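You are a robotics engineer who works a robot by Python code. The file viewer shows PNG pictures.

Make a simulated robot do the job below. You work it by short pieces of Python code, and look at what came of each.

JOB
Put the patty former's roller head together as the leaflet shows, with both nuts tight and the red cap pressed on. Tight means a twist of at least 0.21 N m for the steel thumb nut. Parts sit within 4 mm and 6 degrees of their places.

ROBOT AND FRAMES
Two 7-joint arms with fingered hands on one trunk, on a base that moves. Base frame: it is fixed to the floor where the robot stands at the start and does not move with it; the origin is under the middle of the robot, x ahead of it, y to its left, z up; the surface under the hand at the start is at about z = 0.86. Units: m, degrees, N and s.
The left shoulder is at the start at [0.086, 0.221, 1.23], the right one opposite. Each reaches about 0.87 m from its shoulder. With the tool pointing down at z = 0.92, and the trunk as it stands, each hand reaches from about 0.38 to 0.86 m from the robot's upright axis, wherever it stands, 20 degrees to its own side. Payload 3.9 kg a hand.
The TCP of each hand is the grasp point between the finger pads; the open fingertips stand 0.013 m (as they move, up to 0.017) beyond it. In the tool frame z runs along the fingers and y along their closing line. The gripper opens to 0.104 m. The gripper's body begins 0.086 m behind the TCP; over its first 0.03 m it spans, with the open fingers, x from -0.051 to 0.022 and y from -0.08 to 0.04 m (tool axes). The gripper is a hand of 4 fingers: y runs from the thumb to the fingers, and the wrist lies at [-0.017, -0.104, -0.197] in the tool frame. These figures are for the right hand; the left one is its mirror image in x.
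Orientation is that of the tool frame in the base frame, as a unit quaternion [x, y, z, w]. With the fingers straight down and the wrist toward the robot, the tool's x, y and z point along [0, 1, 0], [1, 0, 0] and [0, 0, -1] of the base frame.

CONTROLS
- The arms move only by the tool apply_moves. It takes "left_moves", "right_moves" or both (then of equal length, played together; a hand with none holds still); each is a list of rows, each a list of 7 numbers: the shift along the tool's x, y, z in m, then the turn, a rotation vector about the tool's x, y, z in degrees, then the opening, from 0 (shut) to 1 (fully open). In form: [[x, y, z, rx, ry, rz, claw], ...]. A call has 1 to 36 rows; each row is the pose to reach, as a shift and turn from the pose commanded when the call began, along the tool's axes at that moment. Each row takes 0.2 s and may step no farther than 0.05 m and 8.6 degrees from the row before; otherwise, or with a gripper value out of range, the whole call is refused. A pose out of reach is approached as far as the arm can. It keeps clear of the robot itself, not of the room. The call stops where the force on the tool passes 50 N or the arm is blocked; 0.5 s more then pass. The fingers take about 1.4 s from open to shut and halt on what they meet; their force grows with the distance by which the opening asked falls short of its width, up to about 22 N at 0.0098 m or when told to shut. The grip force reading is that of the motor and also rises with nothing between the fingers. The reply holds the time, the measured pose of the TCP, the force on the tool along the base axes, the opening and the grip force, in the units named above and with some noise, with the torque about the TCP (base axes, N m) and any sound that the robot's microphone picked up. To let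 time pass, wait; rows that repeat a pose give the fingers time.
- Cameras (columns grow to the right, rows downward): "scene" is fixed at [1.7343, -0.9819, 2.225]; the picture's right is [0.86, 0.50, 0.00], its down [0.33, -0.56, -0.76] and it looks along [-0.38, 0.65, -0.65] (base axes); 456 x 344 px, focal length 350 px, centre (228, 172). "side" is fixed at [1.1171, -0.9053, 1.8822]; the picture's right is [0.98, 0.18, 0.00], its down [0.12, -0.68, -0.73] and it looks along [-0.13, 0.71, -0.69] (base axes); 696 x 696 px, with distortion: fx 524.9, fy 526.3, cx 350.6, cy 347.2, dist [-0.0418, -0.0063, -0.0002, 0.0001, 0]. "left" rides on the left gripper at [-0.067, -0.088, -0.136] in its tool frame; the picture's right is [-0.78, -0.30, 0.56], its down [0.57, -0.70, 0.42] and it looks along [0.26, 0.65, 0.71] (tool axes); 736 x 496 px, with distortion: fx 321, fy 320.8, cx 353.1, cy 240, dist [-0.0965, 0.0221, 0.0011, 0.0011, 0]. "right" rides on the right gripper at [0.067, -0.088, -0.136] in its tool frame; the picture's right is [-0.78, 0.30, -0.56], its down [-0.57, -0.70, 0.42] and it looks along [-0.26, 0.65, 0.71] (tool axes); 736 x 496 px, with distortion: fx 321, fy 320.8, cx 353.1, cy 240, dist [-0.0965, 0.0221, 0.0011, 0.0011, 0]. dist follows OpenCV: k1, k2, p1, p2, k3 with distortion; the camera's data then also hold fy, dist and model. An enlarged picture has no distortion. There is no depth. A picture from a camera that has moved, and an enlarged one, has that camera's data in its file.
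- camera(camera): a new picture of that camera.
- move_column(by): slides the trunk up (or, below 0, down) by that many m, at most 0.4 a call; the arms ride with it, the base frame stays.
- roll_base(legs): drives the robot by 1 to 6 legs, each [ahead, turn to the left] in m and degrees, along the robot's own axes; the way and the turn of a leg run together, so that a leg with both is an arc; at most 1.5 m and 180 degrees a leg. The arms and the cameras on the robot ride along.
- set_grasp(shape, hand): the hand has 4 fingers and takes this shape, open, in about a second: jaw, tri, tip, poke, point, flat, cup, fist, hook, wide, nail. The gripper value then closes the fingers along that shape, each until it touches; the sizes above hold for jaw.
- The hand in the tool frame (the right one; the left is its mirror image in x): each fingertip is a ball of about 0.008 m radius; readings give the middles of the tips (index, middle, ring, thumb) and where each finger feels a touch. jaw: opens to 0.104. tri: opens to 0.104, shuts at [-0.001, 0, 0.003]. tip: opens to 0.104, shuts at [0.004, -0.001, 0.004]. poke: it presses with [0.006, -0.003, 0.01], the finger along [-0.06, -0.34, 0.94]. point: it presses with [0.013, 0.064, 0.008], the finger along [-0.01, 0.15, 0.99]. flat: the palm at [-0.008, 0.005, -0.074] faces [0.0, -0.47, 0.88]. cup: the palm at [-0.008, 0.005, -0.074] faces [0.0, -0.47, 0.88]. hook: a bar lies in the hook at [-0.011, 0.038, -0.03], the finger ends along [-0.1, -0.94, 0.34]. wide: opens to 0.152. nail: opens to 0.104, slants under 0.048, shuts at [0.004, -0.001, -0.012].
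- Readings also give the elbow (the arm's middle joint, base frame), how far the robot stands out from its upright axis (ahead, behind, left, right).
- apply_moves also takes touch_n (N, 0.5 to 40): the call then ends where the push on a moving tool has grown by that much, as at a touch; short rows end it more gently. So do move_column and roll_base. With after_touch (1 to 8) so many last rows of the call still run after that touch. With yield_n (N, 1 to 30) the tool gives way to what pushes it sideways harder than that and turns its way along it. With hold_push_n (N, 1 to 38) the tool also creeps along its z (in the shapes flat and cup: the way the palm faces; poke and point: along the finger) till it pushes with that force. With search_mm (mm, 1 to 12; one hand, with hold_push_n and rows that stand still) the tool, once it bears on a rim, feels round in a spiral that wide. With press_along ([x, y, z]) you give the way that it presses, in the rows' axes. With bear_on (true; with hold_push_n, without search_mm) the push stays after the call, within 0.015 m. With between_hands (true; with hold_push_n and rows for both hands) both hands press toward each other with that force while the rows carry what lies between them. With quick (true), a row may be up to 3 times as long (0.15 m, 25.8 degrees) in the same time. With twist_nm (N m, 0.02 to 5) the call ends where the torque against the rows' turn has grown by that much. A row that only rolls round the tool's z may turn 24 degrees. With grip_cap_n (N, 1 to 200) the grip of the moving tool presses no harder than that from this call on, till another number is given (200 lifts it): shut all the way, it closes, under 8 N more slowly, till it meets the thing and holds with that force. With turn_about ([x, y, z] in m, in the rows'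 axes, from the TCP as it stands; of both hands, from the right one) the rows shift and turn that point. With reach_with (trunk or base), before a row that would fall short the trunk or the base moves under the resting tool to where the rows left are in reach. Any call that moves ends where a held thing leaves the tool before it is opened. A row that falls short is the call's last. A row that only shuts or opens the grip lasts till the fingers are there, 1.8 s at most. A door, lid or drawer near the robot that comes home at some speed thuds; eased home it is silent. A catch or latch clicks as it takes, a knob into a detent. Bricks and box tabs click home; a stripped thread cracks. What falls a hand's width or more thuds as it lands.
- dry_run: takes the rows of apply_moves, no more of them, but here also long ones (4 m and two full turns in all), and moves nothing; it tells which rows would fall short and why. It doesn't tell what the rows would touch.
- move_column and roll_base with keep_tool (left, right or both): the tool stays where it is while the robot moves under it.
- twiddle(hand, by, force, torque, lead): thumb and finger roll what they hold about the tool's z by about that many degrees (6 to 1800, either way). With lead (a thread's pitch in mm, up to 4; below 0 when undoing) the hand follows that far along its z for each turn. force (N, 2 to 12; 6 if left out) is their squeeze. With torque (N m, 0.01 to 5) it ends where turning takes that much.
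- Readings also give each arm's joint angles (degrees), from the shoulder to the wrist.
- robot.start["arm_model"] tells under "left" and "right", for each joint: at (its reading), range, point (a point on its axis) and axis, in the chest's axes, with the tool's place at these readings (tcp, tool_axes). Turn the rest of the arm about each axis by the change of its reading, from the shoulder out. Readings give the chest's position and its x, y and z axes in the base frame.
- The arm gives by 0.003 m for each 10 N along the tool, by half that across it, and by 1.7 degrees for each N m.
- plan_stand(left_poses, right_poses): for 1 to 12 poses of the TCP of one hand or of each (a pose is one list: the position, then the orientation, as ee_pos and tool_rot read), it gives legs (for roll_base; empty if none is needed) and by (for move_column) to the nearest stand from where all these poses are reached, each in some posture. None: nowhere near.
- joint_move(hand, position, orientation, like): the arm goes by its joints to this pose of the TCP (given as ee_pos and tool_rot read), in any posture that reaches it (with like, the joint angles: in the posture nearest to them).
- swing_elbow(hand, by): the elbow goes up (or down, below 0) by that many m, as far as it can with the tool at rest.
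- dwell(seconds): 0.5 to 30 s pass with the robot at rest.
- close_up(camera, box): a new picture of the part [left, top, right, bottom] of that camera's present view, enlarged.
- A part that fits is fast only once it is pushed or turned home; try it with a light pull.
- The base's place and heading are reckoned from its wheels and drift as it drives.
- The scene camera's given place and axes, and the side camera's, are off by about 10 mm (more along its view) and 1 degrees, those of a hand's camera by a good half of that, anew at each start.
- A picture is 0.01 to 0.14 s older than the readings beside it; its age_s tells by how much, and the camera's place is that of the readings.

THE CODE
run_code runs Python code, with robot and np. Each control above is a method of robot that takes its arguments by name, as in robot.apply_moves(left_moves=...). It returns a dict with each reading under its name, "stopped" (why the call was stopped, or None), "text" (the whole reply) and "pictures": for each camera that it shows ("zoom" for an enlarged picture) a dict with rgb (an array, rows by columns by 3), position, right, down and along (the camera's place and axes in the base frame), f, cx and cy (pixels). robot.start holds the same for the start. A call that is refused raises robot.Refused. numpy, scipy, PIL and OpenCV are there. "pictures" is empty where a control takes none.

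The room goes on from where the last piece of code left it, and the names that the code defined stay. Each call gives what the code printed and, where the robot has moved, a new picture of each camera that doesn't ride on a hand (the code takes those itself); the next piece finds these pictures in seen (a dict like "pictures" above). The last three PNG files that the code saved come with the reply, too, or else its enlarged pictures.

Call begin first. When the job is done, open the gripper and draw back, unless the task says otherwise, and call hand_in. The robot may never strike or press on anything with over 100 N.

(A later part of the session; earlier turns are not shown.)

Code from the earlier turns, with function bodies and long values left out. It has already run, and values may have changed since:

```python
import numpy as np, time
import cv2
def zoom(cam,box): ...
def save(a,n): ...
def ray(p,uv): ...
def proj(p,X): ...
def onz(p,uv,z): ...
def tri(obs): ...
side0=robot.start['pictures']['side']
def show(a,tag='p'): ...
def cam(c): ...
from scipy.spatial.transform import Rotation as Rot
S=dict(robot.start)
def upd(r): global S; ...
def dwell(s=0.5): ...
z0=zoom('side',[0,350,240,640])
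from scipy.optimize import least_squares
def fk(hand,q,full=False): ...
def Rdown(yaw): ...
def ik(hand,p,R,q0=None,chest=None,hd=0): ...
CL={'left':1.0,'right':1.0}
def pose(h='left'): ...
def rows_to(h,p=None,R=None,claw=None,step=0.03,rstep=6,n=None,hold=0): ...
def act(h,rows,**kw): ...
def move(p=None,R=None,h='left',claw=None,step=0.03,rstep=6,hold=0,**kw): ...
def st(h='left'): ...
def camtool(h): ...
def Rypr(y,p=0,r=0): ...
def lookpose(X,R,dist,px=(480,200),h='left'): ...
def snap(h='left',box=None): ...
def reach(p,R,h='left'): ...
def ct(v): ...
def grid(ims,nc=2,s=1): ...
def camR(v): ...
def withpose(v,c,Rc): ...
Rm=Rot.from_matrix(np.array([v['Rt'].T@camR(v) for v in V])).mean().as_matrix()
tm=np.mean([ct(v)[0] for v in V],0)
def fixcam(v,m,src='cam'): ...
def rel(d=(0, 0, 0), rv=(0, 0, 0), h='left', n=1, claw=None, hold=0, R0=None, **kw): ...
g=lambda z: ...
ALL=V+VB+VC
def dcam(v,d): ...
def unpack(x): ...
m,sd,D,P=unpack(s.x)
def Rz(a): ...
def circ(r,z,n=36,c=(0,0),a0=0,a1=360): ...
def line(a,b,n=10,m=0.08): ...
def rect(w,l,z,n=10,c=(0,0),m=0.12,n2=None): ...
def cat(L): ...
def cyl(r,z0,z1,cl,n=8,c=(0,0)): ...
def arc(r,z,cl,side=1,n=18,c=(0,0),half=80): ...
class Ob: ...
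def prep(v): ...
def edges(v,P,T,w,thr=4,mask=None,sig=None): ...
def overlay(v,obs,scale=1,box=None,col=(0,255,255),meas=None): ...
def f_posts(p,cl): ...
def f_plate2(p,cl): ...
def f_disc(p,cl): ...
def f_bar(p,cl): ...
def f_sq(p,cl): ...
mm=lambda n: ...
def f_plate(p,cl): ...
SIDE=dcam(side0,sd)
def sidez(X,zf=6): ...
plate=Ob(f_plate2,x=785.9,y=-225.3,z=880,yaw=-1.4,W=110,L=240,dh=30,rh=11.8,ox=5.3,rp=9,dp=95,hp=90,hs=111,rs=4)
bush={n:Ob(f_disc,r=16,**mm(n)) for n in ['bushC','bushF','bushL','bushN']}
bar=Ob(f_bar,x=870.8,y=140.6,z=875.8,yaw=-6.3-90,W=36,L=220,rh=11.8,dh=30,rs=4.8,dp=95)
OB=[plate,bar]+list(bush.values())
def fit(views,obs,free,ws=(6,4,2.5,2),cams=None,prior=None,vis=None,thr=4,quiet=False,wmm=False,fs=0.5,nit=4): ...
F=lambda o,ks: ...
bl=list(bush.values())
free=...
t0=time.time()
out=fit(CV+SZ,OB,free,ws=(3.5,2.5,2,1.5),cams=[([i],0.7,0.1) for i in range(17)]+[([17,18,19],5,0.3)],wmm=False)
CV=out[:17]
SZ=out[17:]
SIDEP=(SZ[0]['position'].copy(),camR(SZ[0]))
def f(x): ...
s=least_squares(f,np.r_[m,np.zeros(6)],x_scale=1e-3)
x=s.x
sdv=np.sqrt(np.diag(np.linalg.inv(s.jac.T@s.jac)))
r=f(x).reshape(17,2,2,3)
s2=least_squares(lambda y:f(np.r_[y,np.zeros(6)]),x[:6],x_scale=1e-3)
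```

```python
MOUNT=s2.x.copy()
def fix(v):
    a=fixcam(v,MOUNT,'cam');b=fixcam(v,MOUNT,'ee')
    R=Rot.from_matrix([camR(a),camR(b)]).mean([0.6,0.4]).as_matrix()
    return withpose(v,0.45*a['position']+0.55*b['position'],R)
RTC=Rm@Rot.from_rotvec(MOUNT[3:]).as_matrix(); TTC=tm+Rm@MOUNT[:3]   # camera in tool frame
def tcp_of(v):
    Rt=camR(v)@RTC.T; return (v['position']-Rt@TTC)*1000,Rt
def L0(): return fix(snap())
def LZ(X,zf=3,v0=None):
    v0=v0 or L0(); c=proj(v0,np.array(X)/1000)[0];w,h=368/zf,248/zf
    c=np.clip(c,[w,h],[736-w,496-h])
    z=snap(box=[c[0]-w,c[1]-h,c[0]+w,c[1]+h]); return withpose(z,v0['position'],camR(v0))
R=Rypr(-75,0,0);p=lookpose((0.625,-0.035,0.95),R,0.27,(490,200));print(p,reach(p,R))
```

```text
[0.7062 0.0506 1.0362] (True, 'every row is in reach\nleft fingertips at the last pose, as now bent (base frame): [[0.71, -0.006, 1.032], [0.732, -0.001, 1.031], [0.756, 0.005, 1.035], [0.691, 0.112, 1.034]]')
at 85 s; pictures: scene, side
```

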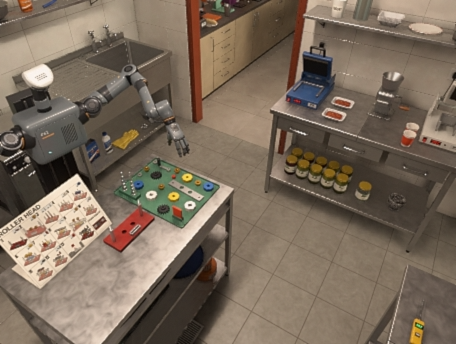

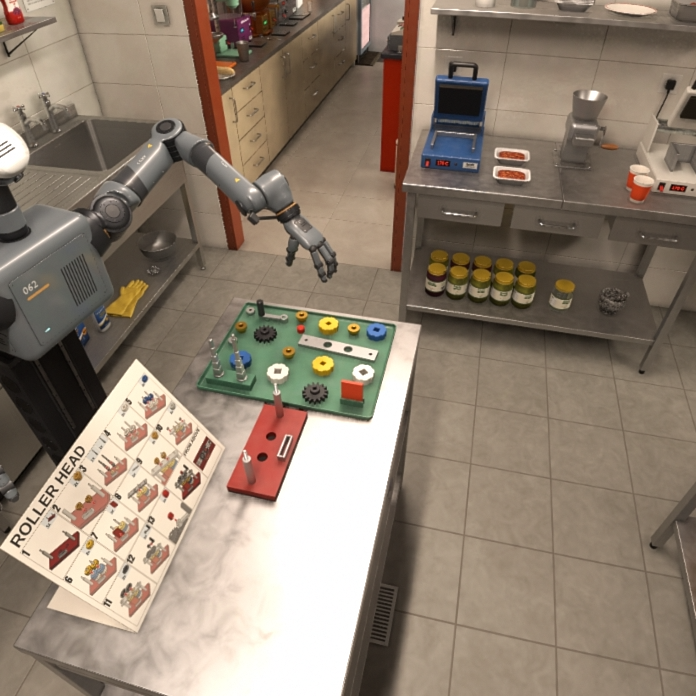

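```python
import re,json
def drytips(row,h='left'):
    t=robot.dry_run(**{h+'_moves':[row]})['text']; return np.array(json.loads(re.search(r'\(base frame\): (\[\[.*?\]\])',t).group(1))),t
dwell();p0,R0=pose(); tp=np.array(S['left_fingertips'])
a,t=drytips([0,0,0,0,0,0,1.]);print(a.mean(0)-(p0+R0@tp.mean(0)))
for k in range(3):
    row=[0.]*6+[1.];row[k]=1.5;b,t=drytips(row);print((b-a).mean(0)/1.5,R0[:,k])
print(t)
R=Rypr(-75,0,0);move(np.array([0.71,0.10,1.04]),R);dwell();st()
v=L0();zA=LZ((625,-35,950),2.0,v);show(v['rgb']);show(zA['rgb'])
```

```text
[ 0.0008  0.0031 -0.0021]
[ 0.3357  0.942  -0.0005] [0.3344 0.9424 0.0028]
[ 0.942  -0.3357 -0.0025] [ 0.9424 -0.3344 -0.0005]
[-0.0023  0.0007 -1.    ] [ 0.0005  0.0028 -1.    ]
left hand would fall short: row 1 (row 1: the arm is stretched; short by 0.958 m and 0.0 degrees; no clear posture reaches the last pose from here; with reach_with the robot looks for a place from which the rows are in reach)
left fingertips at the last pose, as now bent (base frame): [[0.829, 0.171, -0.422], [0.838, 0.192, -0.423], [0.846, 0.215, -0.419], [0.721, 0.222, -0.42]]
left p [0.7091 0.1027 1.0376] ypr [-74.94   0.03  -0.23] F [-0.2, -0.6, 0.3] T [0.03, -0.01, 0.0] w 0.1038 g 0.1 q [50.6, 102.5, -50.2, 120.0, 125.3, -52.0, -40.2]
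at 88 s; pictures: scene, side, p0016.png, p0017.png
```

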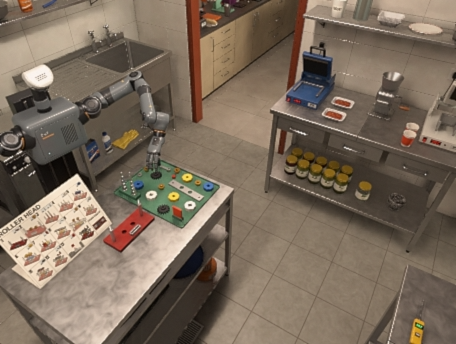

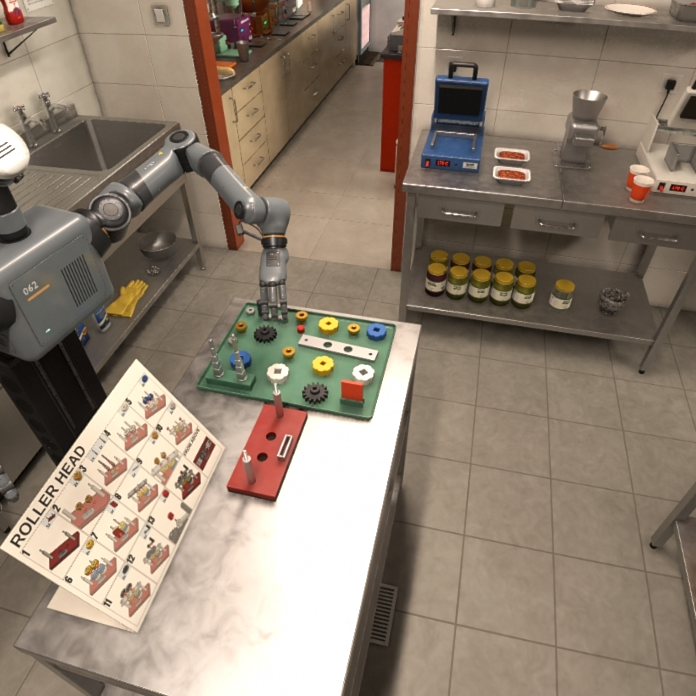

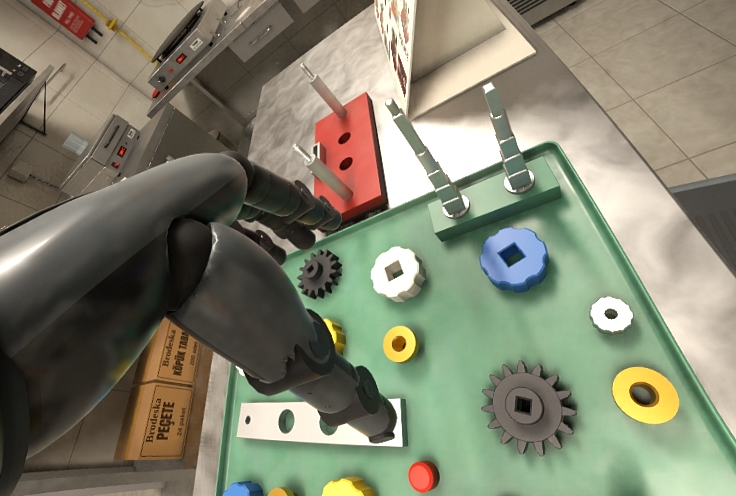

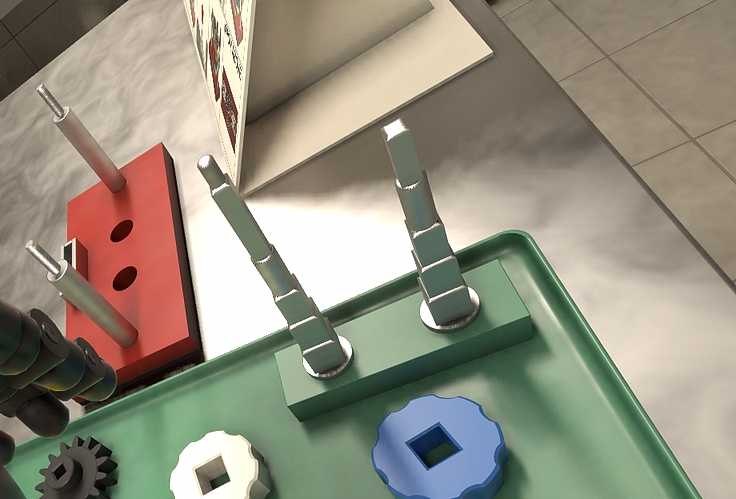

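```python
zS=sidez((620,-35,950),6)
print(tri([(zA,(207,160)),(SZ[1],(147,351))]),tri([(zA,(394,127)),(SZ[1],(32,375))]))
def axisview(v,c,z0,z1,half=25,ppm=5):
    # picture resampled on the upright plane through c that faces the camera
    c=np.array(c,float);d=v['position'][:2]*1000-c[:2];d/=np.linalg.norm(d);e=np.array([-d[1],d[0]])
    us=np.arange(-half,half,1/ppm);zs=np.arange(z1,z0,-1/ppm);U,Z=np.meshgrid(us,zs)
    P=np.stack([c[0]+U*e[0],c[1]+U*e[1],Z],-1).reshape(-1,3)/1000;q=proj(v,P).reshape(*U.shape,2).astype(np.float32)
    im=cv2.remap(v['rgb'],q[...,0],q[...,1],cv2.INTER_CUBIC)
    for z in range(int(np.ceil(z0/10)*10),int(z1),10):
        y=int((z1-z)*ppm);cv2.line(im,(0,y),(12,y),(255,0,255),1);cv2.putText(im,str(z),(14,y+4),0,0.4,(255,0,255),1)
    for u in range(-20,21,5): x=int((u+half)*ppm);cv2.line(im,(x,0),(x,8 if u else 20),(255,0,255),1)
    return im
def topview(v,c,half=40,ppm=6,tick=True,yaw=0):
    # picture resampled on the level plane through c; +x up, +y left
    us=np.arange(-half,half,1/ppm)+0.5/ppm;U,W_=np.meshgrid(us,us)
    P=(np.array(c,float)+np.stack([-W_,-U,0*U],-1).reshape(-1,3)@Rz(yaw).T)/1000;q=proj(v,P).reshape(*U.shape,2).astype(np.float32)
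    im=cv2.remap(v['rgb'],q[...,0],q[...,1],cv2.INTER_CUBIC);n=im.shape[0]
    if tick:
        cv2.drawMarker(im,(n//2,n//2),(255,0,255),cv2.MARKER_CROSS,9,1)
        for u in range(-int(half//5*5),int(half)+1,5): x=int((u+half)*ppm);l=5 if u%10 else 10;cv2.line(im,(x,0),(x,l),(255,0,255),1);cv2.line(im,(0,x),(l,x),(255,0,255),1)
    return im
cL=tri([(zA,(207,160)),(SZ[1],(147,351))])*1000;cS=tri([(zA,(394,127)),(SZ[1],(32,375))])*1000
show(grid([axisview(w,c,860,1050) for c in (cL,cS) for w in (zS,zA)],4))
```

```text
[ 0.6547 -0.0346  1.0369] [ 0.5901 -0.0329  1.0081]
at 88 s; pictures: p0018.png
```

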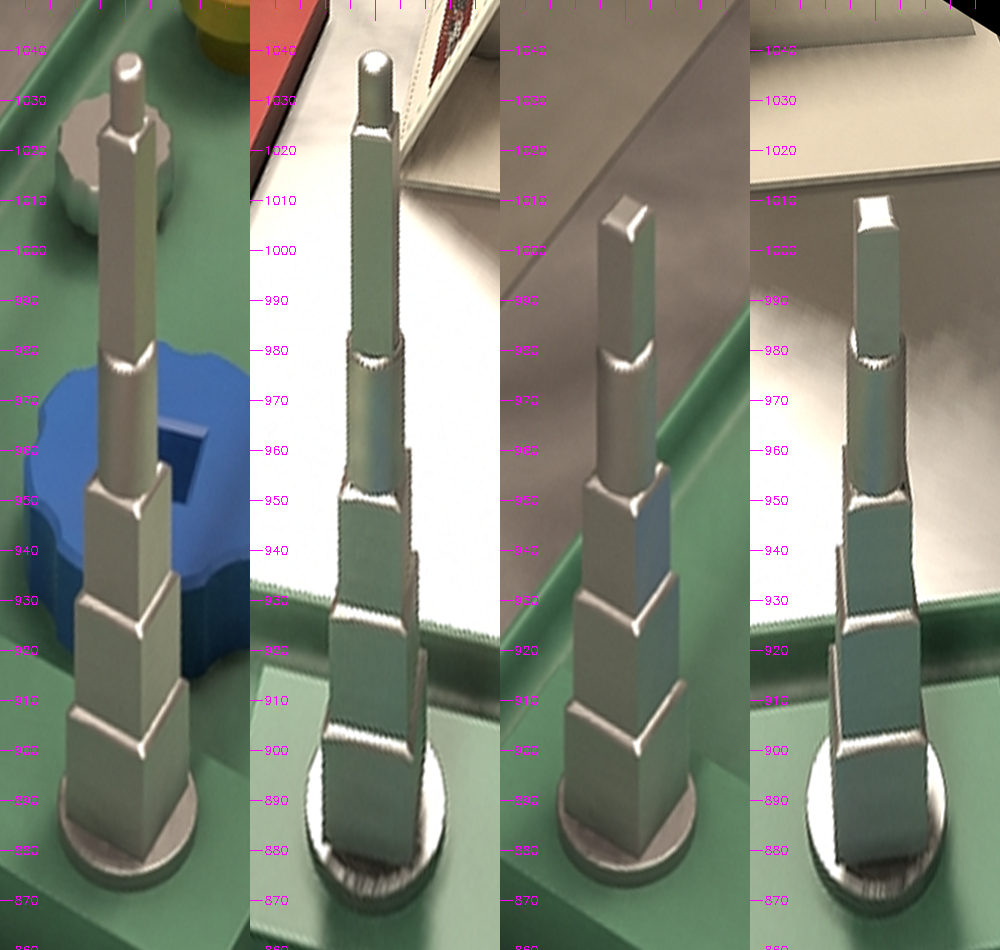

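```python
def sqv(a,z0,z1,cl,n=6,front=True):
    # upright edges of a square post: the two on the outline (and the nearest one)
    q=np.array([(1,1),(-1,1),(-1,-1),(1,-1)])*a/2;d=cl[:2]/np.linalg.norm(cl[:2]);e=np.array([-d[1],d[0]])
    lat=q@e/(np.linalg.norm(cl[:2])-q@d);ids=[lat.argmax(),lat.argmin()];k=(q@d).argmax()
    out=[line((*q[i],z0),(*q[i],z1),n) for i in ids]
    if front: out.append(line((*q[k],z0),(*q[k],z1),n))
    return cat(out)
def f_shaft(p,cl):
    # origin: top of the collar
    L=[circ(p['rc'],0,20,a0=np.degrees(np.arctan2(cl[1],cl[0]))-100,a1=np.degrees(np.arctan2(cl[1],cl[0]))+100)] if p.get('collar',1) else []
    lo=p.get('lo',0)
    for a,z0,z1 in [(p['a1'],2,20),(p['a2'],25,42),(p['a3'],47,64)]:
        if z1>lo: L.append(sqv(a,z0,z1,cl))
    if lo<88: L.append(cyl(p['rj'],70,90,cl,7))
    L.append(sqv(p['a4'],95,p['top']-2,cl,9))
    return L
shL=Ob(f_shaft,x=655.2,y=-34.6,z=889.5,yaw=-2,rc=13.5,a1=18,a2=15.5,a3=13,rj=5.6,a4=8.2,top=137)
shS=shL.copy(x=590.2,y=-32.9,top=118)
zA2=fit([zA],[plate],[],cams=[([0],0.4,0.06)],ws=(3,2))[0]
vs=[zS,zA2,CV[4],CV[12],CV[10]]
fit(vs,[shL,shS],F(shL,'x y yaw')+F(shS,'x y yaw')+F([shL,shS],'z rc a1 a2 a3 rj a4'),ws=(1.5,1,0.7,0.5),wmm=True)
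show(grid([overlay(zS,[shL,shS],2,(200,150,500,520)),overlay(zA2,[shL,shS],2,(180,80,520,420))],2))
```

```text
cam 0 [ 0.32  0.34  0.28 -0.05 -0.04 -0.02]
  med px 0.10 [(0, 167, 184)]
x=655.38(0.02) y=-35.10(0.05) yaw=-1.20(0.19) x=590.39(0.02) y=-33.18(0.04) yaw=-1.73(0.20) z=889.73(0.10) rc=13.55(0.05) a1=17.87(0.06) a2=15.37(0.05) a3=12.80(0.05) rj=5.98(0.03) a4=8.32(0.04)
  med px 0.29 [(0, 114, 115), (0, 106, 115), (1, 111, 115), (1, 104, 115), (2, 80, 115), (2, 64, 115), (3, 98, 115), (3, 82, 115), (4, 62, 115), (4, 94, 115)]
at 88 s; pictures: p0019.png
```

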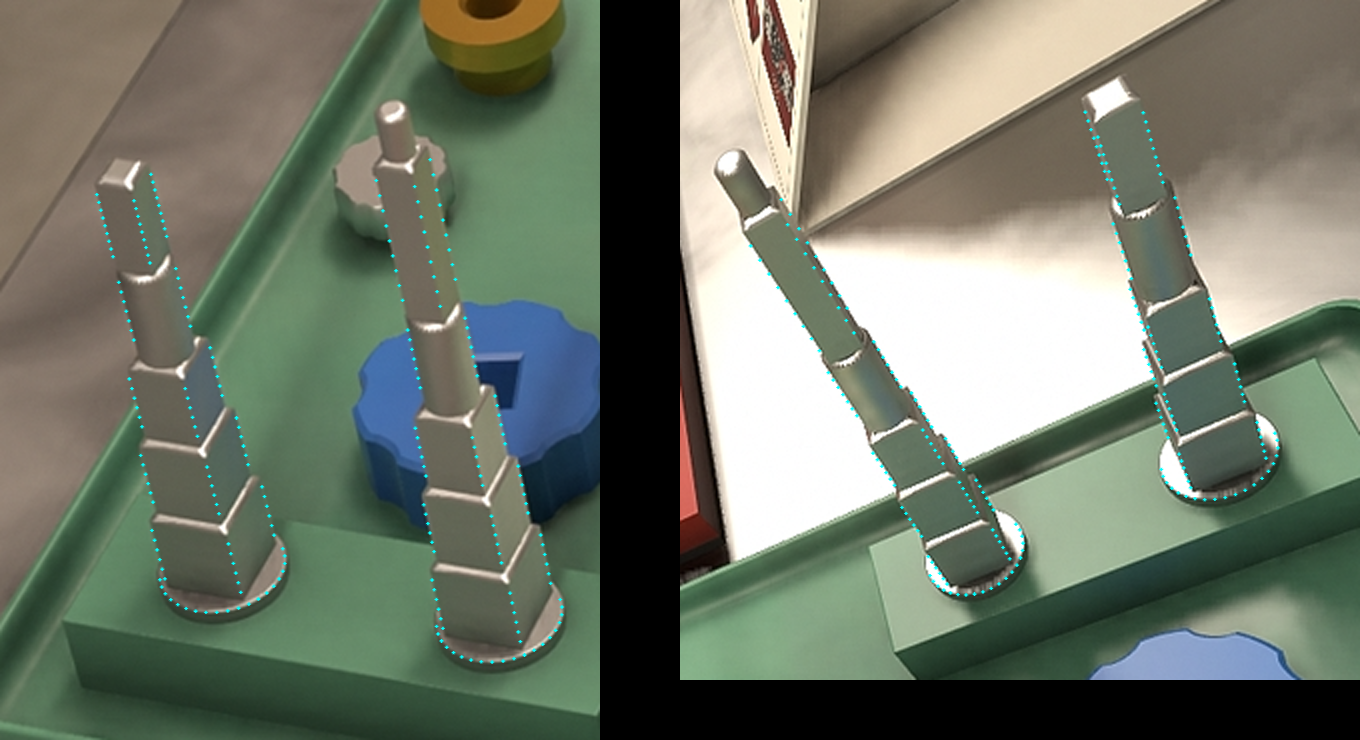

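```python
v=L0()
ims=[]
for n,c in [('bushN',(579.2,162,887.9)),('nut1',None),('g2',(653.5,155.8,887.3)),('blN',(622,34.3,883)),('w1',(738.9,7.4,884))]:
    if c is None: c=tri([(v,(611,314)),(SZ[1],(882-736,376))])*1000; nut1c=c; print('nut1',c)
    z=LZ(c,4,v); ims.append(topview(z,c,36,6.5))
nut2c=tri([(CV[5],((345-0+.5)/.7,(998-694+.5)/.7)),(SZ[1],(970-736,228))])*1000;print(nut2c)
ims.append(topview(LZ((747.8,195.7,878),4,v),(747.8,195.7,878),36,6.5))
show(grid(ims,3))
z1=sidez((690,170,880),6);z1b=sidez((620,200,880),6)
show(grid([axisview(z1,(745.7,86.4),840,910,25,7),axisview(z1,(747.8,195.7),840,910,25,7),axisview(z1b,nut2c,840,910,25,7),axisview(z1,(653.5,155.8),840,910,38,7),axisview(SZ[2],(847.9,60.4),830,910,38,7),axisview(SZ[0],plate.w((0,-95,0)),940,1010,25,7)],3))
```

```text
nut1 [573.4065 106.8337 879.3832]
[578.1487 240.8047 881.2323]
at 88 s; pictures: p0020.png, p0021.png
```

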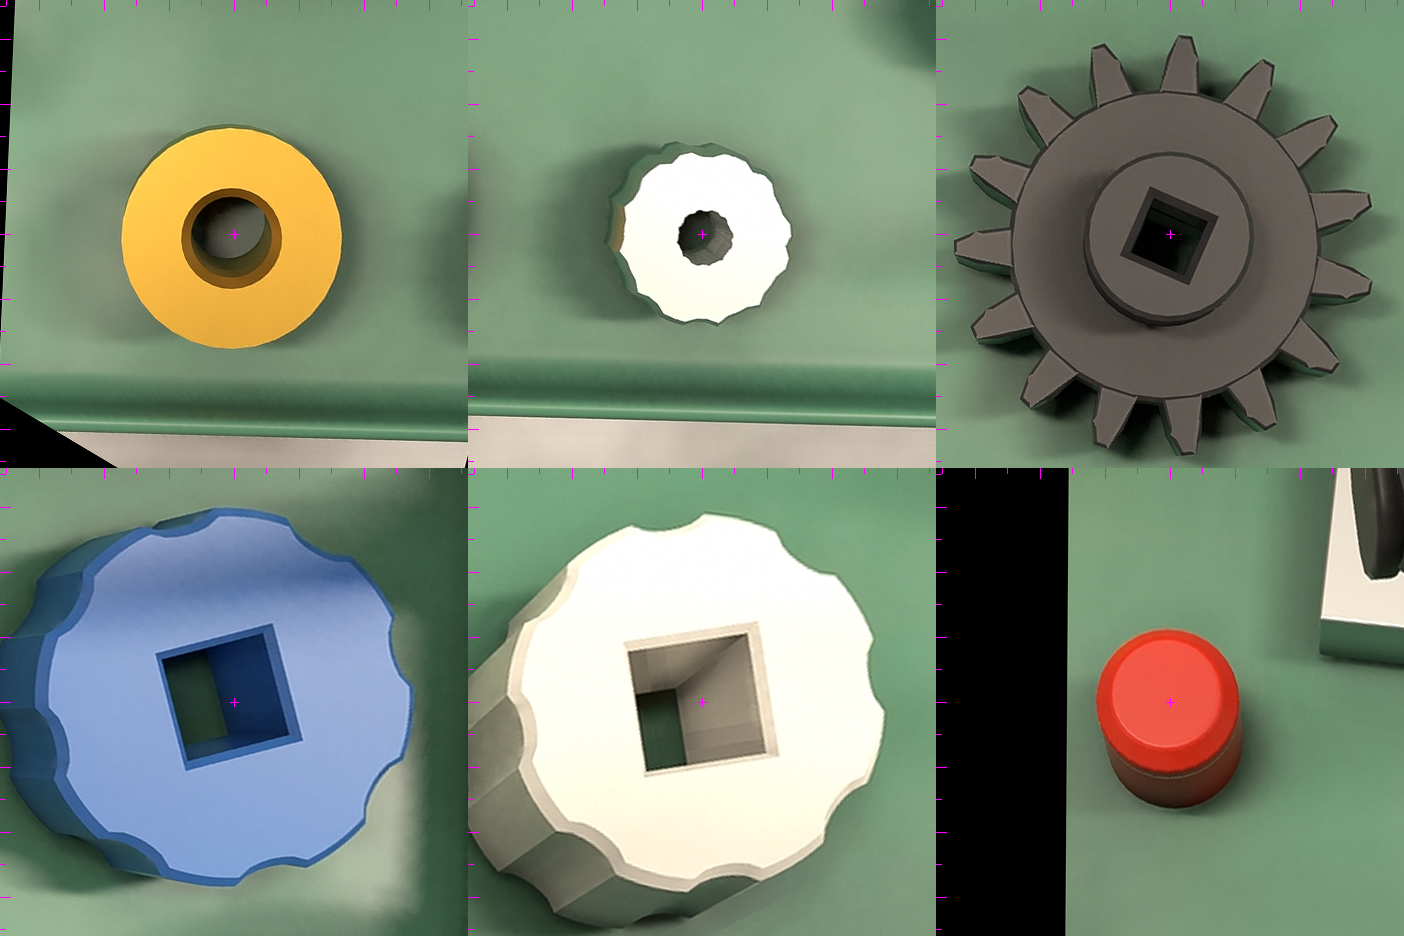

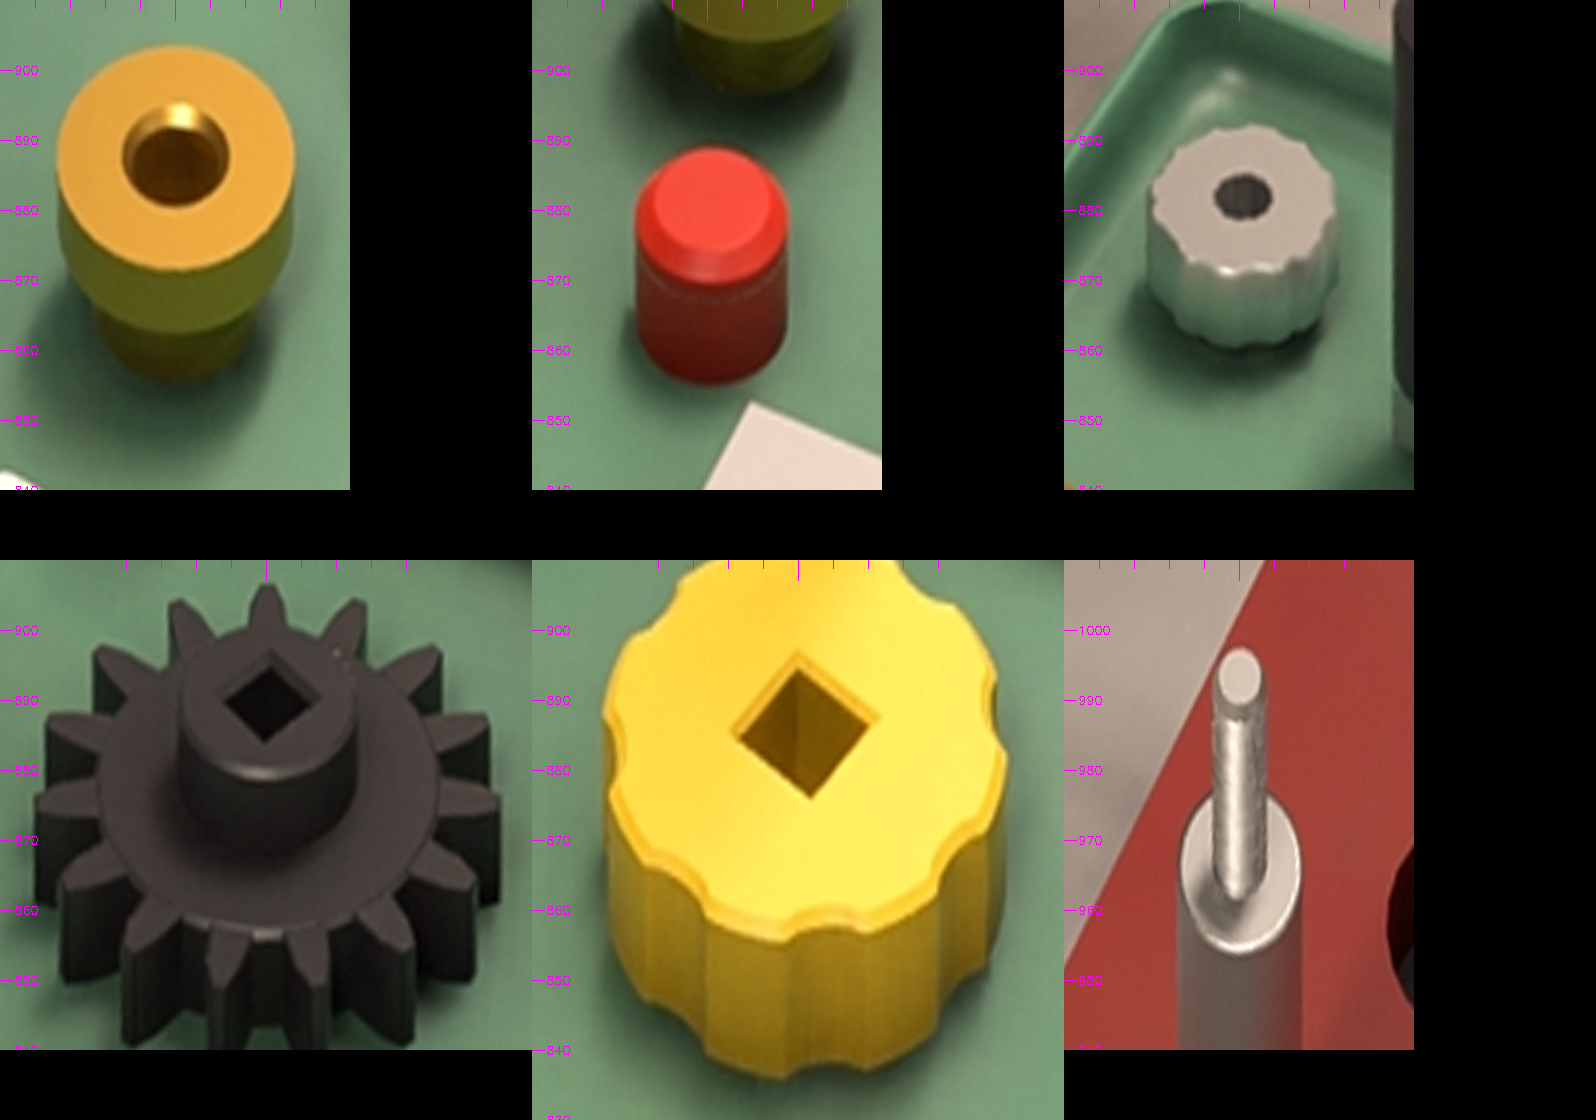

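```python
move(np.array([0.82,0.10,1.04]),Rdown(15))
def grip(c,h='left',**kw): return act(h,[[0,0,0,0,0,0,float(c)]],**kw)
ims=[];ims2=[]
for sh in ['tri','tip','nail']:
    r=upd(robot.set_grasp(shape=sh,hand='left'));CL['left']=1.0
    for c in [0.7,0.56,0.33,0.1]:
        grip(c);dwell();print(sh,c,S['left_gripper_width'],S['left_grasp_force'],S['left_fingertips'])
        if c in (0.33,0.1):
            ims.append(sidez(pose()[0]*1000+[-15,0,35],6)['rgb']);ims2.append(cam('left')['rgb'][100:450,150:550])
show(grid(ims,3,0.7));show(grid(ims2,3))
```

```text
tri 0.7 0.0726 0.0 [[-0.0118, 0.0436, 0.0031], [0.0111, 0.0441, 0.0041], [0.0298, -0.0072, -0.0541], [-0.0004, -0.0447, 0.004]]
tri 0.56 0.0576 0.1 [[-0.0101, 0.036, 0.004], [0.0109, 0.0368, 0.0048], [0.0302, -0.0072, -0.0531], [-0.0004, -0.0386, 0.0032]]
tri 0.33 0.0335 0.0 [[-0.0091, 0.0251, 0.0034], [0.0113, 0.025, 0.0036], [0.0303, -0.0077, -0.0537], [0.0, -0.0257, 0.0031]]
tri 0.1 0.0108 0.1 [[-0.008, 0.0124, 0.0037], [0.011, 0.0126, 0.0041], [0.0303, -0.0077, -0.0537], [-0.0002, -0.0146, 0.002]]
tip 0.7 0.074 0.0 [[-0.011, 0.0426, 0.0041], [0.012, -0.0028, -0.045], [0.0303, -0.0077, -0.0537], [-0.0001, -0.0452, 0.0034]]
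tip 0.56 0.0584 0.0 [[-0.0097, 0.0365, 0.0043], [0.0115, -0.0032, -0.0448], [0.0297, -0.007, -0.0527], [-0.0002, -0.038, 0.0031]]
tip 0.33 0.0354 0.0 [[-0.009, 0.0239, 0.0034], [0.0117, -0.0028, -0.0456], [0.0301, -0.0064, -0.0539], [0.0002, -0.0261, 0.0038]]
tip 0.1 0.0081 0.1 [[-0.008, 0.0126, 0.0038], [0.0109, -0.0042, -0.0461], [0.0301, -0.0068, -0.053], [-0.0003, -0.0138, 0.0025]]
nail 0.7 0.0748 0.0 [[-0.0116, 0.0427, 0.0044], [0.011, -0.0033, -0.0446], [0.0294, -0.0068, -0.0528], [-0.0002, -0.0448, 0.003]]
nail 0.56 0.0582 0.1 [[-0.0101, 0.0344, -0.0046], [0.0106, -0.0039, -0.0459], [0.0303, -0.0075, -0.0537], [0.0003, -0.0374, -0.0063]]
nail 0.33 0.0341 0.0 [[-0.009, 0.0245, -0.0116], [0.0114, -0.0031, -0.0437], [0.0303, -0.0075, -0.0537], [0.0005, -0.0253, -0.0133]]
nail 0.1 0.01 0.0 [[-0.0076, 0.0121, -0.0126], [0.0109, -0.004, -0.0466], [0.0293, -0.0071, -0.0544], [-0.0006, -0.0137, -0.0126]]
at 117 s; pictures: scene, side, p0022.png, p0023.png
```

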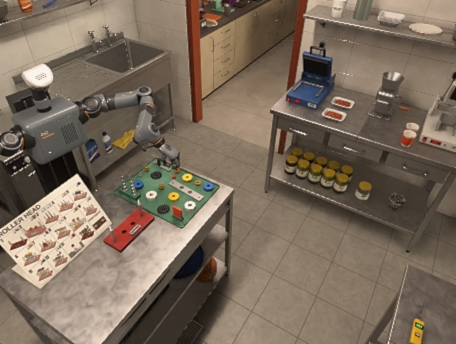

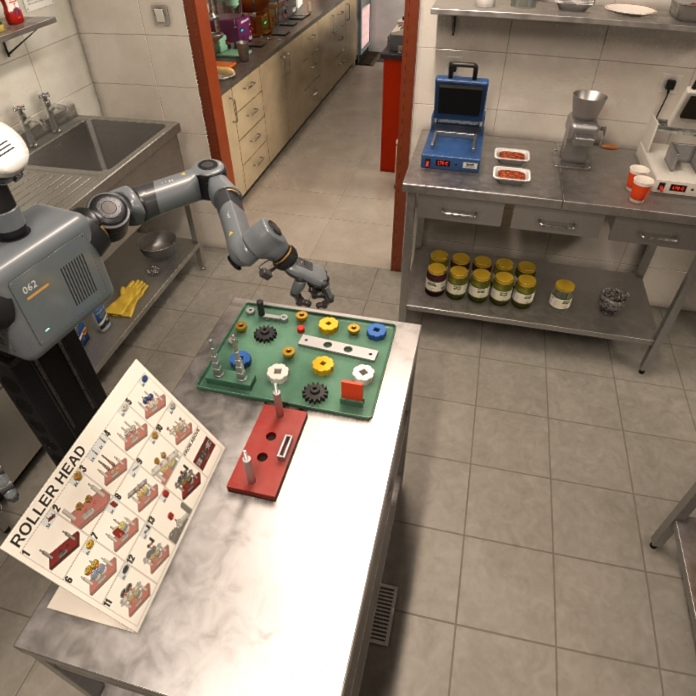

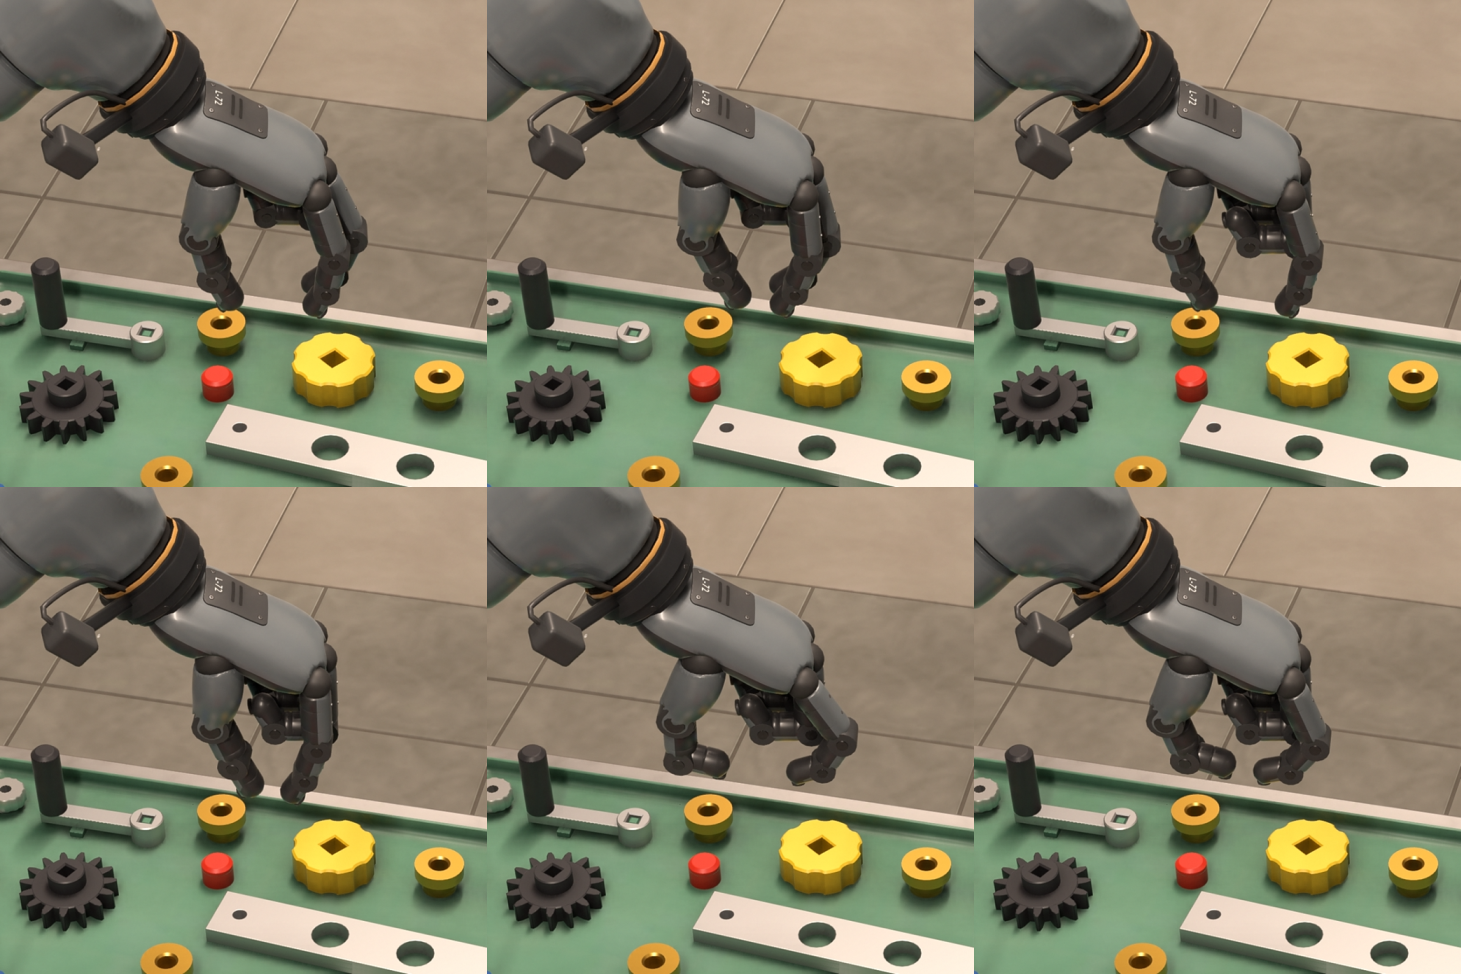

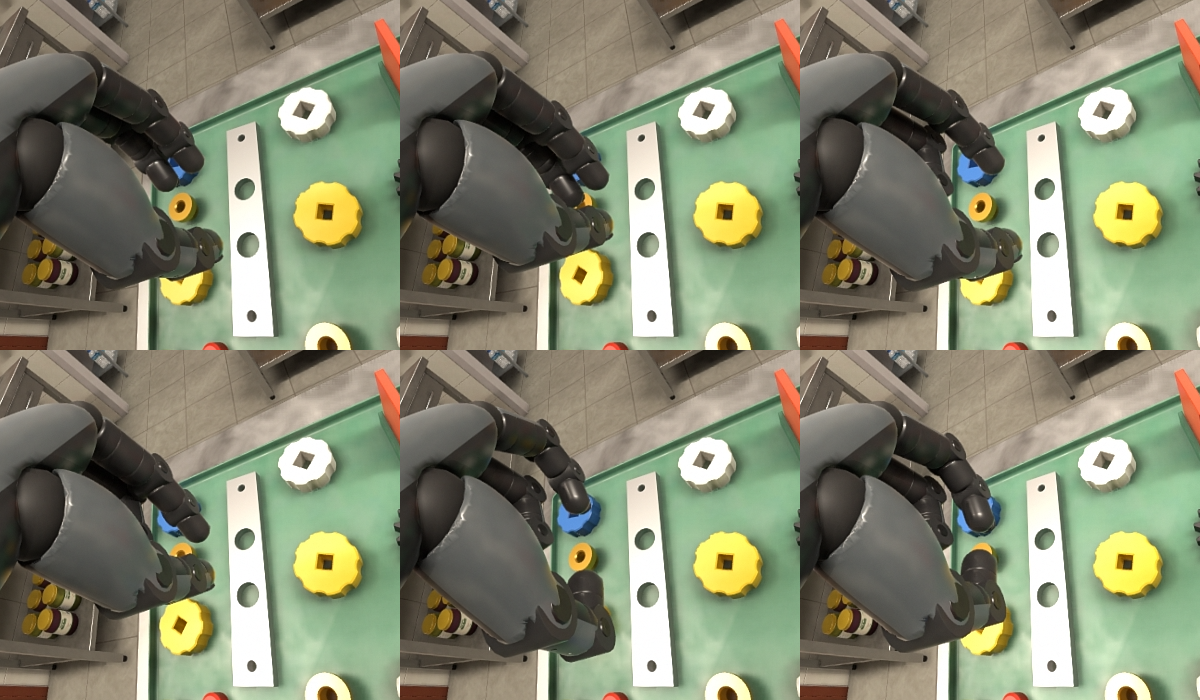

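```python
z0c=withpose(z0,*SIDEP)
ZT=0.8625
BR=onz(z0c,(565,229),ZT);BL=onz(z0c,(352,667),ZT);RL=onz(z0c,(132,611),ZT)
e=(BR-BL)/np.linalg.norm(BR-BL)
def onplane(p,uv,P0,n): d=ray(p,uv);return p['position']+d*((P0-p['position'])@n)/(d@n)
TR=onplane(z0c,(355,21),BR,e);TL=onplane(z0c,(19,468),BL,e)
print(BR,BL,RL,TR,TL)
LEAF=np.array([a*(b*TR+(1-b)*TL)+(1-a)*(b*BR+(1-b)*BL) for a in np.linspace(0,1,30) for b in np.linspace(0,1,45)])
def segd(P,a,b):
    t=((P-a)@(b-a)/((b-a)@(b-a))).clip(0,1);return np.linalg.norm(P-a-t[:,None]*(b-a),axis=1).min()
def armclear(q=None,h='left',P=None):
    q=S[h+'_joint angles'] if q is None else q;P=LEAF if P is None else P
    t,R,J=fk(h,q,True);Rc=np.array(S['chest axes']).T;c=np.array(S['chest position']);J=J@Rc.T+c;t=Rc@t+c;R=Rc@R
    sx=1 if h=='left' else -1
    wr=t+R@[0.017*sx,-0.104,-0.197];camp=t+R@[-0.067*sx,-0.088,-0.136]
    return dict(fore=round(segd(P,J[3],J[5]),3),wrist=round(segd(P,J[5],wr),3),cam=round(segd(P,camp,wr),3),elbow=J[3].round(2),j6=J[5].round(2))
for nm,yy in [('P',30),('M',-30)]:
    for yaw,rl in [(-1.6,0),(-1.6,5),(-20,0),(-40,0)]:
        p=plate.w((0,yy,8))/1000;q,err=ik('left',p,Rypr(yaw,0,rl));print(nm,yaw,rl,round(err,2),q.round(0),armclear(q))
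print(Rypr(0,0,5)@[0,0,-1])
```

```text
[ 0.6867 -0.2391  0.8625] [ 0.6791 -0.6566  0.8625] [ 0.4872 -0.6546  0.8625] [ 0.5357 -0.2363  1.1257] [ 0.5266 -0.6538  1.1237]
P -1.6 0 0.0 [ 62.  34. -77.  93.  31. -76.  90.] {'fore': np.float64(0.125), 'wrist': np.float64(0.125), 'cam': np.float64(0.091), 'elbow': array([0.57, 0.15, 1.13]), 'j6': array([ 0.68, -0.18,  1.09])}
P -1.6 5 0.0 [ 65.  31. -79.  90.  33. -80.  89.] {'fore': np.float64(0.117), 'wrist': np.float64(0.117), 'cam': np.float64(0.088), 'elbow': array([0.57, 0.14, 1.13]), 'j6': array([ 0.68, -0.19,  1.09])}
P -20 0 0.0 [ 61.  38. -76.  96.  33. -63.  73.] {'fore': np.float64(0.151), 'wrist': np.float64(0.151), 'cam': np.float64(0.077), 'elbow': array([0.56, 0.18, 1.13]), 'j6': array([ 0.69, -0.14,  1.09])}
P -40 0 0.0 [ 61.  42. -75.  96.  43. -51.  50.] {'fore': np.float64(0.185), 'wrist': np.float64(0.185), 'cam': np.float64(0.087), 'elbow': array([0.56, 0.19, 1.14]), 'j6': array([ 0.72, -0.12,  1.09])}
M -1.6 0 0.0 [ 67.  23. -79.  82.  33. -76.  91.] {'fore': np.float64(0.105), 'wrist': np.float64(0.107), 'cam': np.float64(0.091), 'elbow': array([0.57, 0.09, 1.13]), 'j6': array([ 0.68, -0.24,  1.09])}
M -1.6 5 0.0 [ 69.  20. -81.  79.  35. -79.  89.] {'fore': np.float64(0.101), 'wrist': np.float64(0.107), 'cam': np.float64(0.088), 'elbow': array([0.57, 0.08, 1.14]), 'j6': array([ 0.68, -0.25,  1.09])}
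M -20 0 0.0 [ 65.  28. -78.  86.  34. -64.  75.] {'fore': np.float64(0.122), 'wrist': np.float64(0.122), 'cam': np.float64(0.076), 'elbow': array([0.57, 0.12, 1.13]), 'j6': array([ 0.69, -0.2 ,  1.09])}
M -40 0 0.0 [ 65.  32. -77.  87.  43. -52.  52.] {'fore': np.float64(0.151), 'wrist': np.float64(0.151), 'cam': np.float64(0.071), 'elbow': array([0.57, 0.14, 1.14]), 'j6': array([ 0.72, -0.18,  1.09])}
[ 0.     -0.0872  0.9962]
at 117 s; pictures: none, as the robot has not moved
```

```python
def f_bush(p,cl):
    # origin: top face
    L=[circ(p['r'],0,40),circ(p['rb'],0,20),arc(p['r'],-p['tf'],cl,1,16,half=70)]
    if p.get('stem',1): L+=[arc(p['rs']-p['ch'],-p['h'],cl,1,12,half=55)]
    return L
for b in bl: b.fn=f_bush; b.p.update(rb=7.7,tf=9,rs=12,h=22,ch=0.3)
fit([z1,z1b,SZ[2],CV[13],CV[15],CV[16]],bl,F(bl,'rb tf rs'),ws=(1.2,0.8,0.6),wmm=True)
show(overlay(z1,bl,2,(100,150,620,520)))
upd(robot.set_grasp(shape='tri',hand='left'));CL['left']=1.0
def here():
    v=L0();t,R=tcp_of(v);return t,R,v
def ypr(R): return Rot.from_matrix(R@Rdown(0).T).as_euler('ZYX',degrees=True)
def goto(p,R=None,tol=0.6,it=4,claw=None,step=0.03,verbose=True,**kw):
    p=np.array(p,float)
    for k in range(it+1):
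        t,Rt,v=here();d=p-t;rv=np.zeros(3) if R is None else np.degrees(Rot.from_matrix(R@Rt.T).as_rotvec())
        if k==it or (k>0 and np.linalg.norm(d)<tol and np.linalg.norm(rv)<0.35): break
        if k>0 and np.linalg.norm(rv)<0.2: rv=rv*0
        n=int(max(1,np.ceil(np.linalg.norm(d)/1000/step),np.ceil(np.linalg.norm(rv)/6)))
        r=rel(d/1000,rv,n=n,claw=claw,R0=Rt,**kw)
        if r['stopped']: return r
        dwell()
    if verbose: print('at',t.round(1),'err',d.round(1),'ypr',ypr(Rt).round(1),'F',S.get('left_mean force'),'n',k)
b=bush['bushC'];Rg=Rypr(-1.6,0,0)
grip(0.52)
goto(b.w((0,0,45)),Rg,tol=1.5);st()
v=L0();show(overlay(v,[b]))
```

```text
rb=7.64(0.02) tf=8.92(0.03) rs=11.28(0.04)
  med px 0.13 
at [745.8  86.1 931.4] err [-0.1  0.3  1.5] ypr [-1.8  0.1  0. ] F [0.07, 0.26, -0.05] n 2
left p [0.7461 0.0857 0.9315] ypr [-1.94  0.08  0.08] F [-0.2, -0.4, -0.1] T [0.04, -0.01, 0.0] w 0.0545 g 0.1 q [37.8, 87.2, -61.7, 129.1, 34.5, -57.7, 81.4]
at 123 s; pictures: scene, side, p0024.png, p0025.png
```

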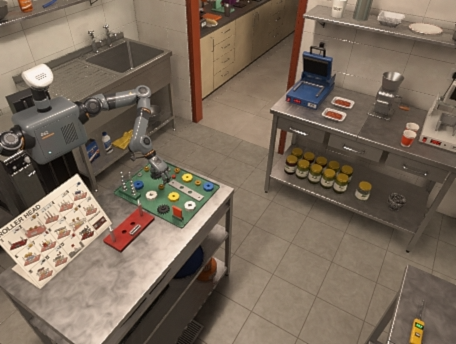

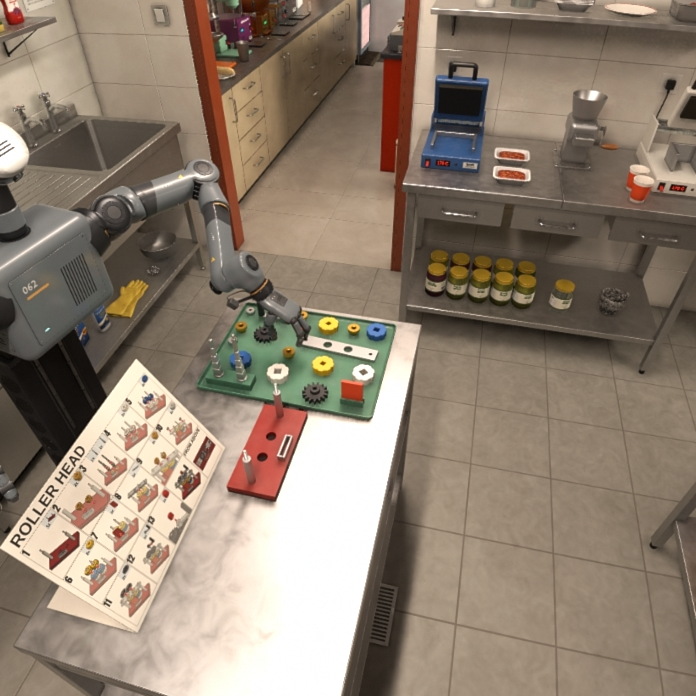

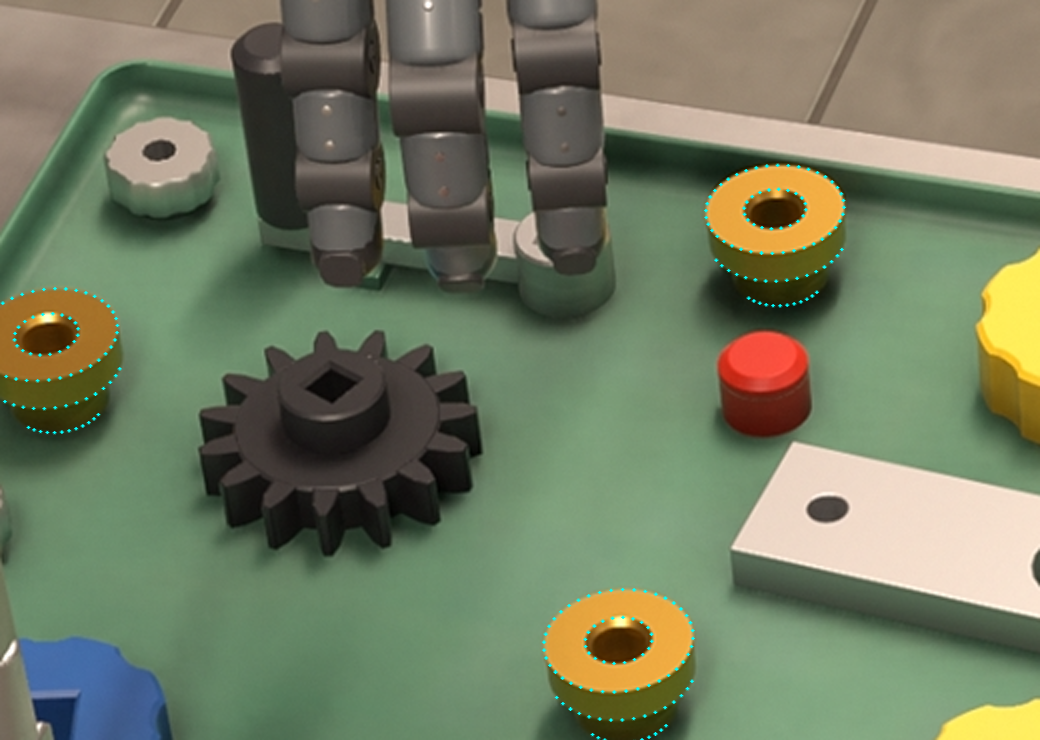

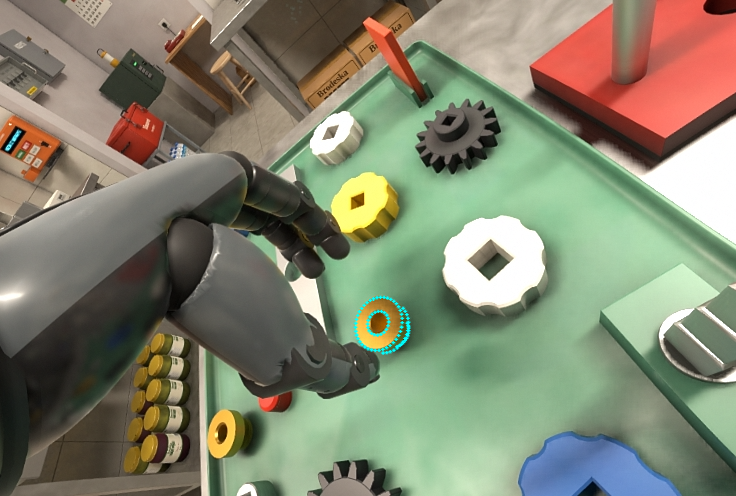

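```python
goto(b.w((-0.5,-1,-0.5)),Rg,tol=0.7,step=0.012)
v1=L0();za=LZ(b.w((0,0,0)),3,v1)
r=grip(0.0,grip_cap_n=8);dwell();print(r['text']);
v=L0();zb_=LZ(b.w((0,0,0)),3,v);zs_=sidez(b.w((0,0,10)))
show(grid([overlay(za,[b]),overlay(zb_,[b]),overlay(zs_,[b])[100:596]],2))
```

```text
at [744.9  85.8 887.2] err [ 0.4 -0.4  0.2] ypr [-1.3  0.1  0. ] F [0.28, -0.03, -0.04] n 2
clock: 127.9
left_ee_pos: [0.7453, 0.0851, 0.8867]
left_tool_rot: [0.716, 0.698, -0.001, 0.0]
left_force: [-0.6, -0.3, 0.6]
left_mean force: [-0.04, -0.06, -0.11]
left_torque: [-0.01, 0.01, 0.01]
left_gripper_width: 0.0252
left_grasp_force: 6.7
left_shape: tri
left_fingertips: [[-0.0084, 0.0187, 0.0042], [0.0108, 0.0203, 0.0038], [0.0301, -0.0068, -0.0604], [-0.0003, -0.022, 0.0029]]
left_touch: [[-0.0053, 0.0135, 0.0043], [0.01, 0.0135, 0.0041], -, [0.0014, -0.0158, 0.0031]]
left_joint angles: [35.4, 82.6, -65.1, 124.8, 27.5, -56.1, 84.3]
left_elbow: [0.4378, 0.3651, 1.1927]
right_ee_pos: [0.5778, -0.621, 1.2978]
right_tool_rot: [0.886, 0.463, 0.001, -0.001]
right_force: [0.0, -0.5, -0.4]
right_mean force: [-0.05, -0.12, 0.04]
right_torque: [0.0, -0.01, 0.01]
right_gripper_width: 0.1037
right_grasp_force: 0.1
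right_shape: jaw
right_fingertips: [[0.0116, 0.0586, 0.0024], [-0.0114, 0.0602, 0.0035], [-0.0355, 0.0594, 0.0005], [-0.0003, -0.0596, 0.0012]]
right_joint angles: [52.4, 107.4, -20.9, 87.6, -89.3, 88.0, -153.4]
right_elbow: [0.183, -0.5861, 1.3294]
left joints allow a turn about the tool's z of: [40.0, -100.0]
trunk travel left (down, up): [-0.674, 0.266]
robot x, y, heading: [0.1695, -0.0855, -11.0]
stands out: [0.589, 0.242, 0.566, 0.562]
chest position: [0.1707, -0.0831, 1.2201]
chest axes: [[0.9809, -0.1945, -0.0002], [0.1945, 0.9809, 0.0], [0.0001, 0.0, 1.0]]
at 128 s; pictures: scene, side, p0026.png
```

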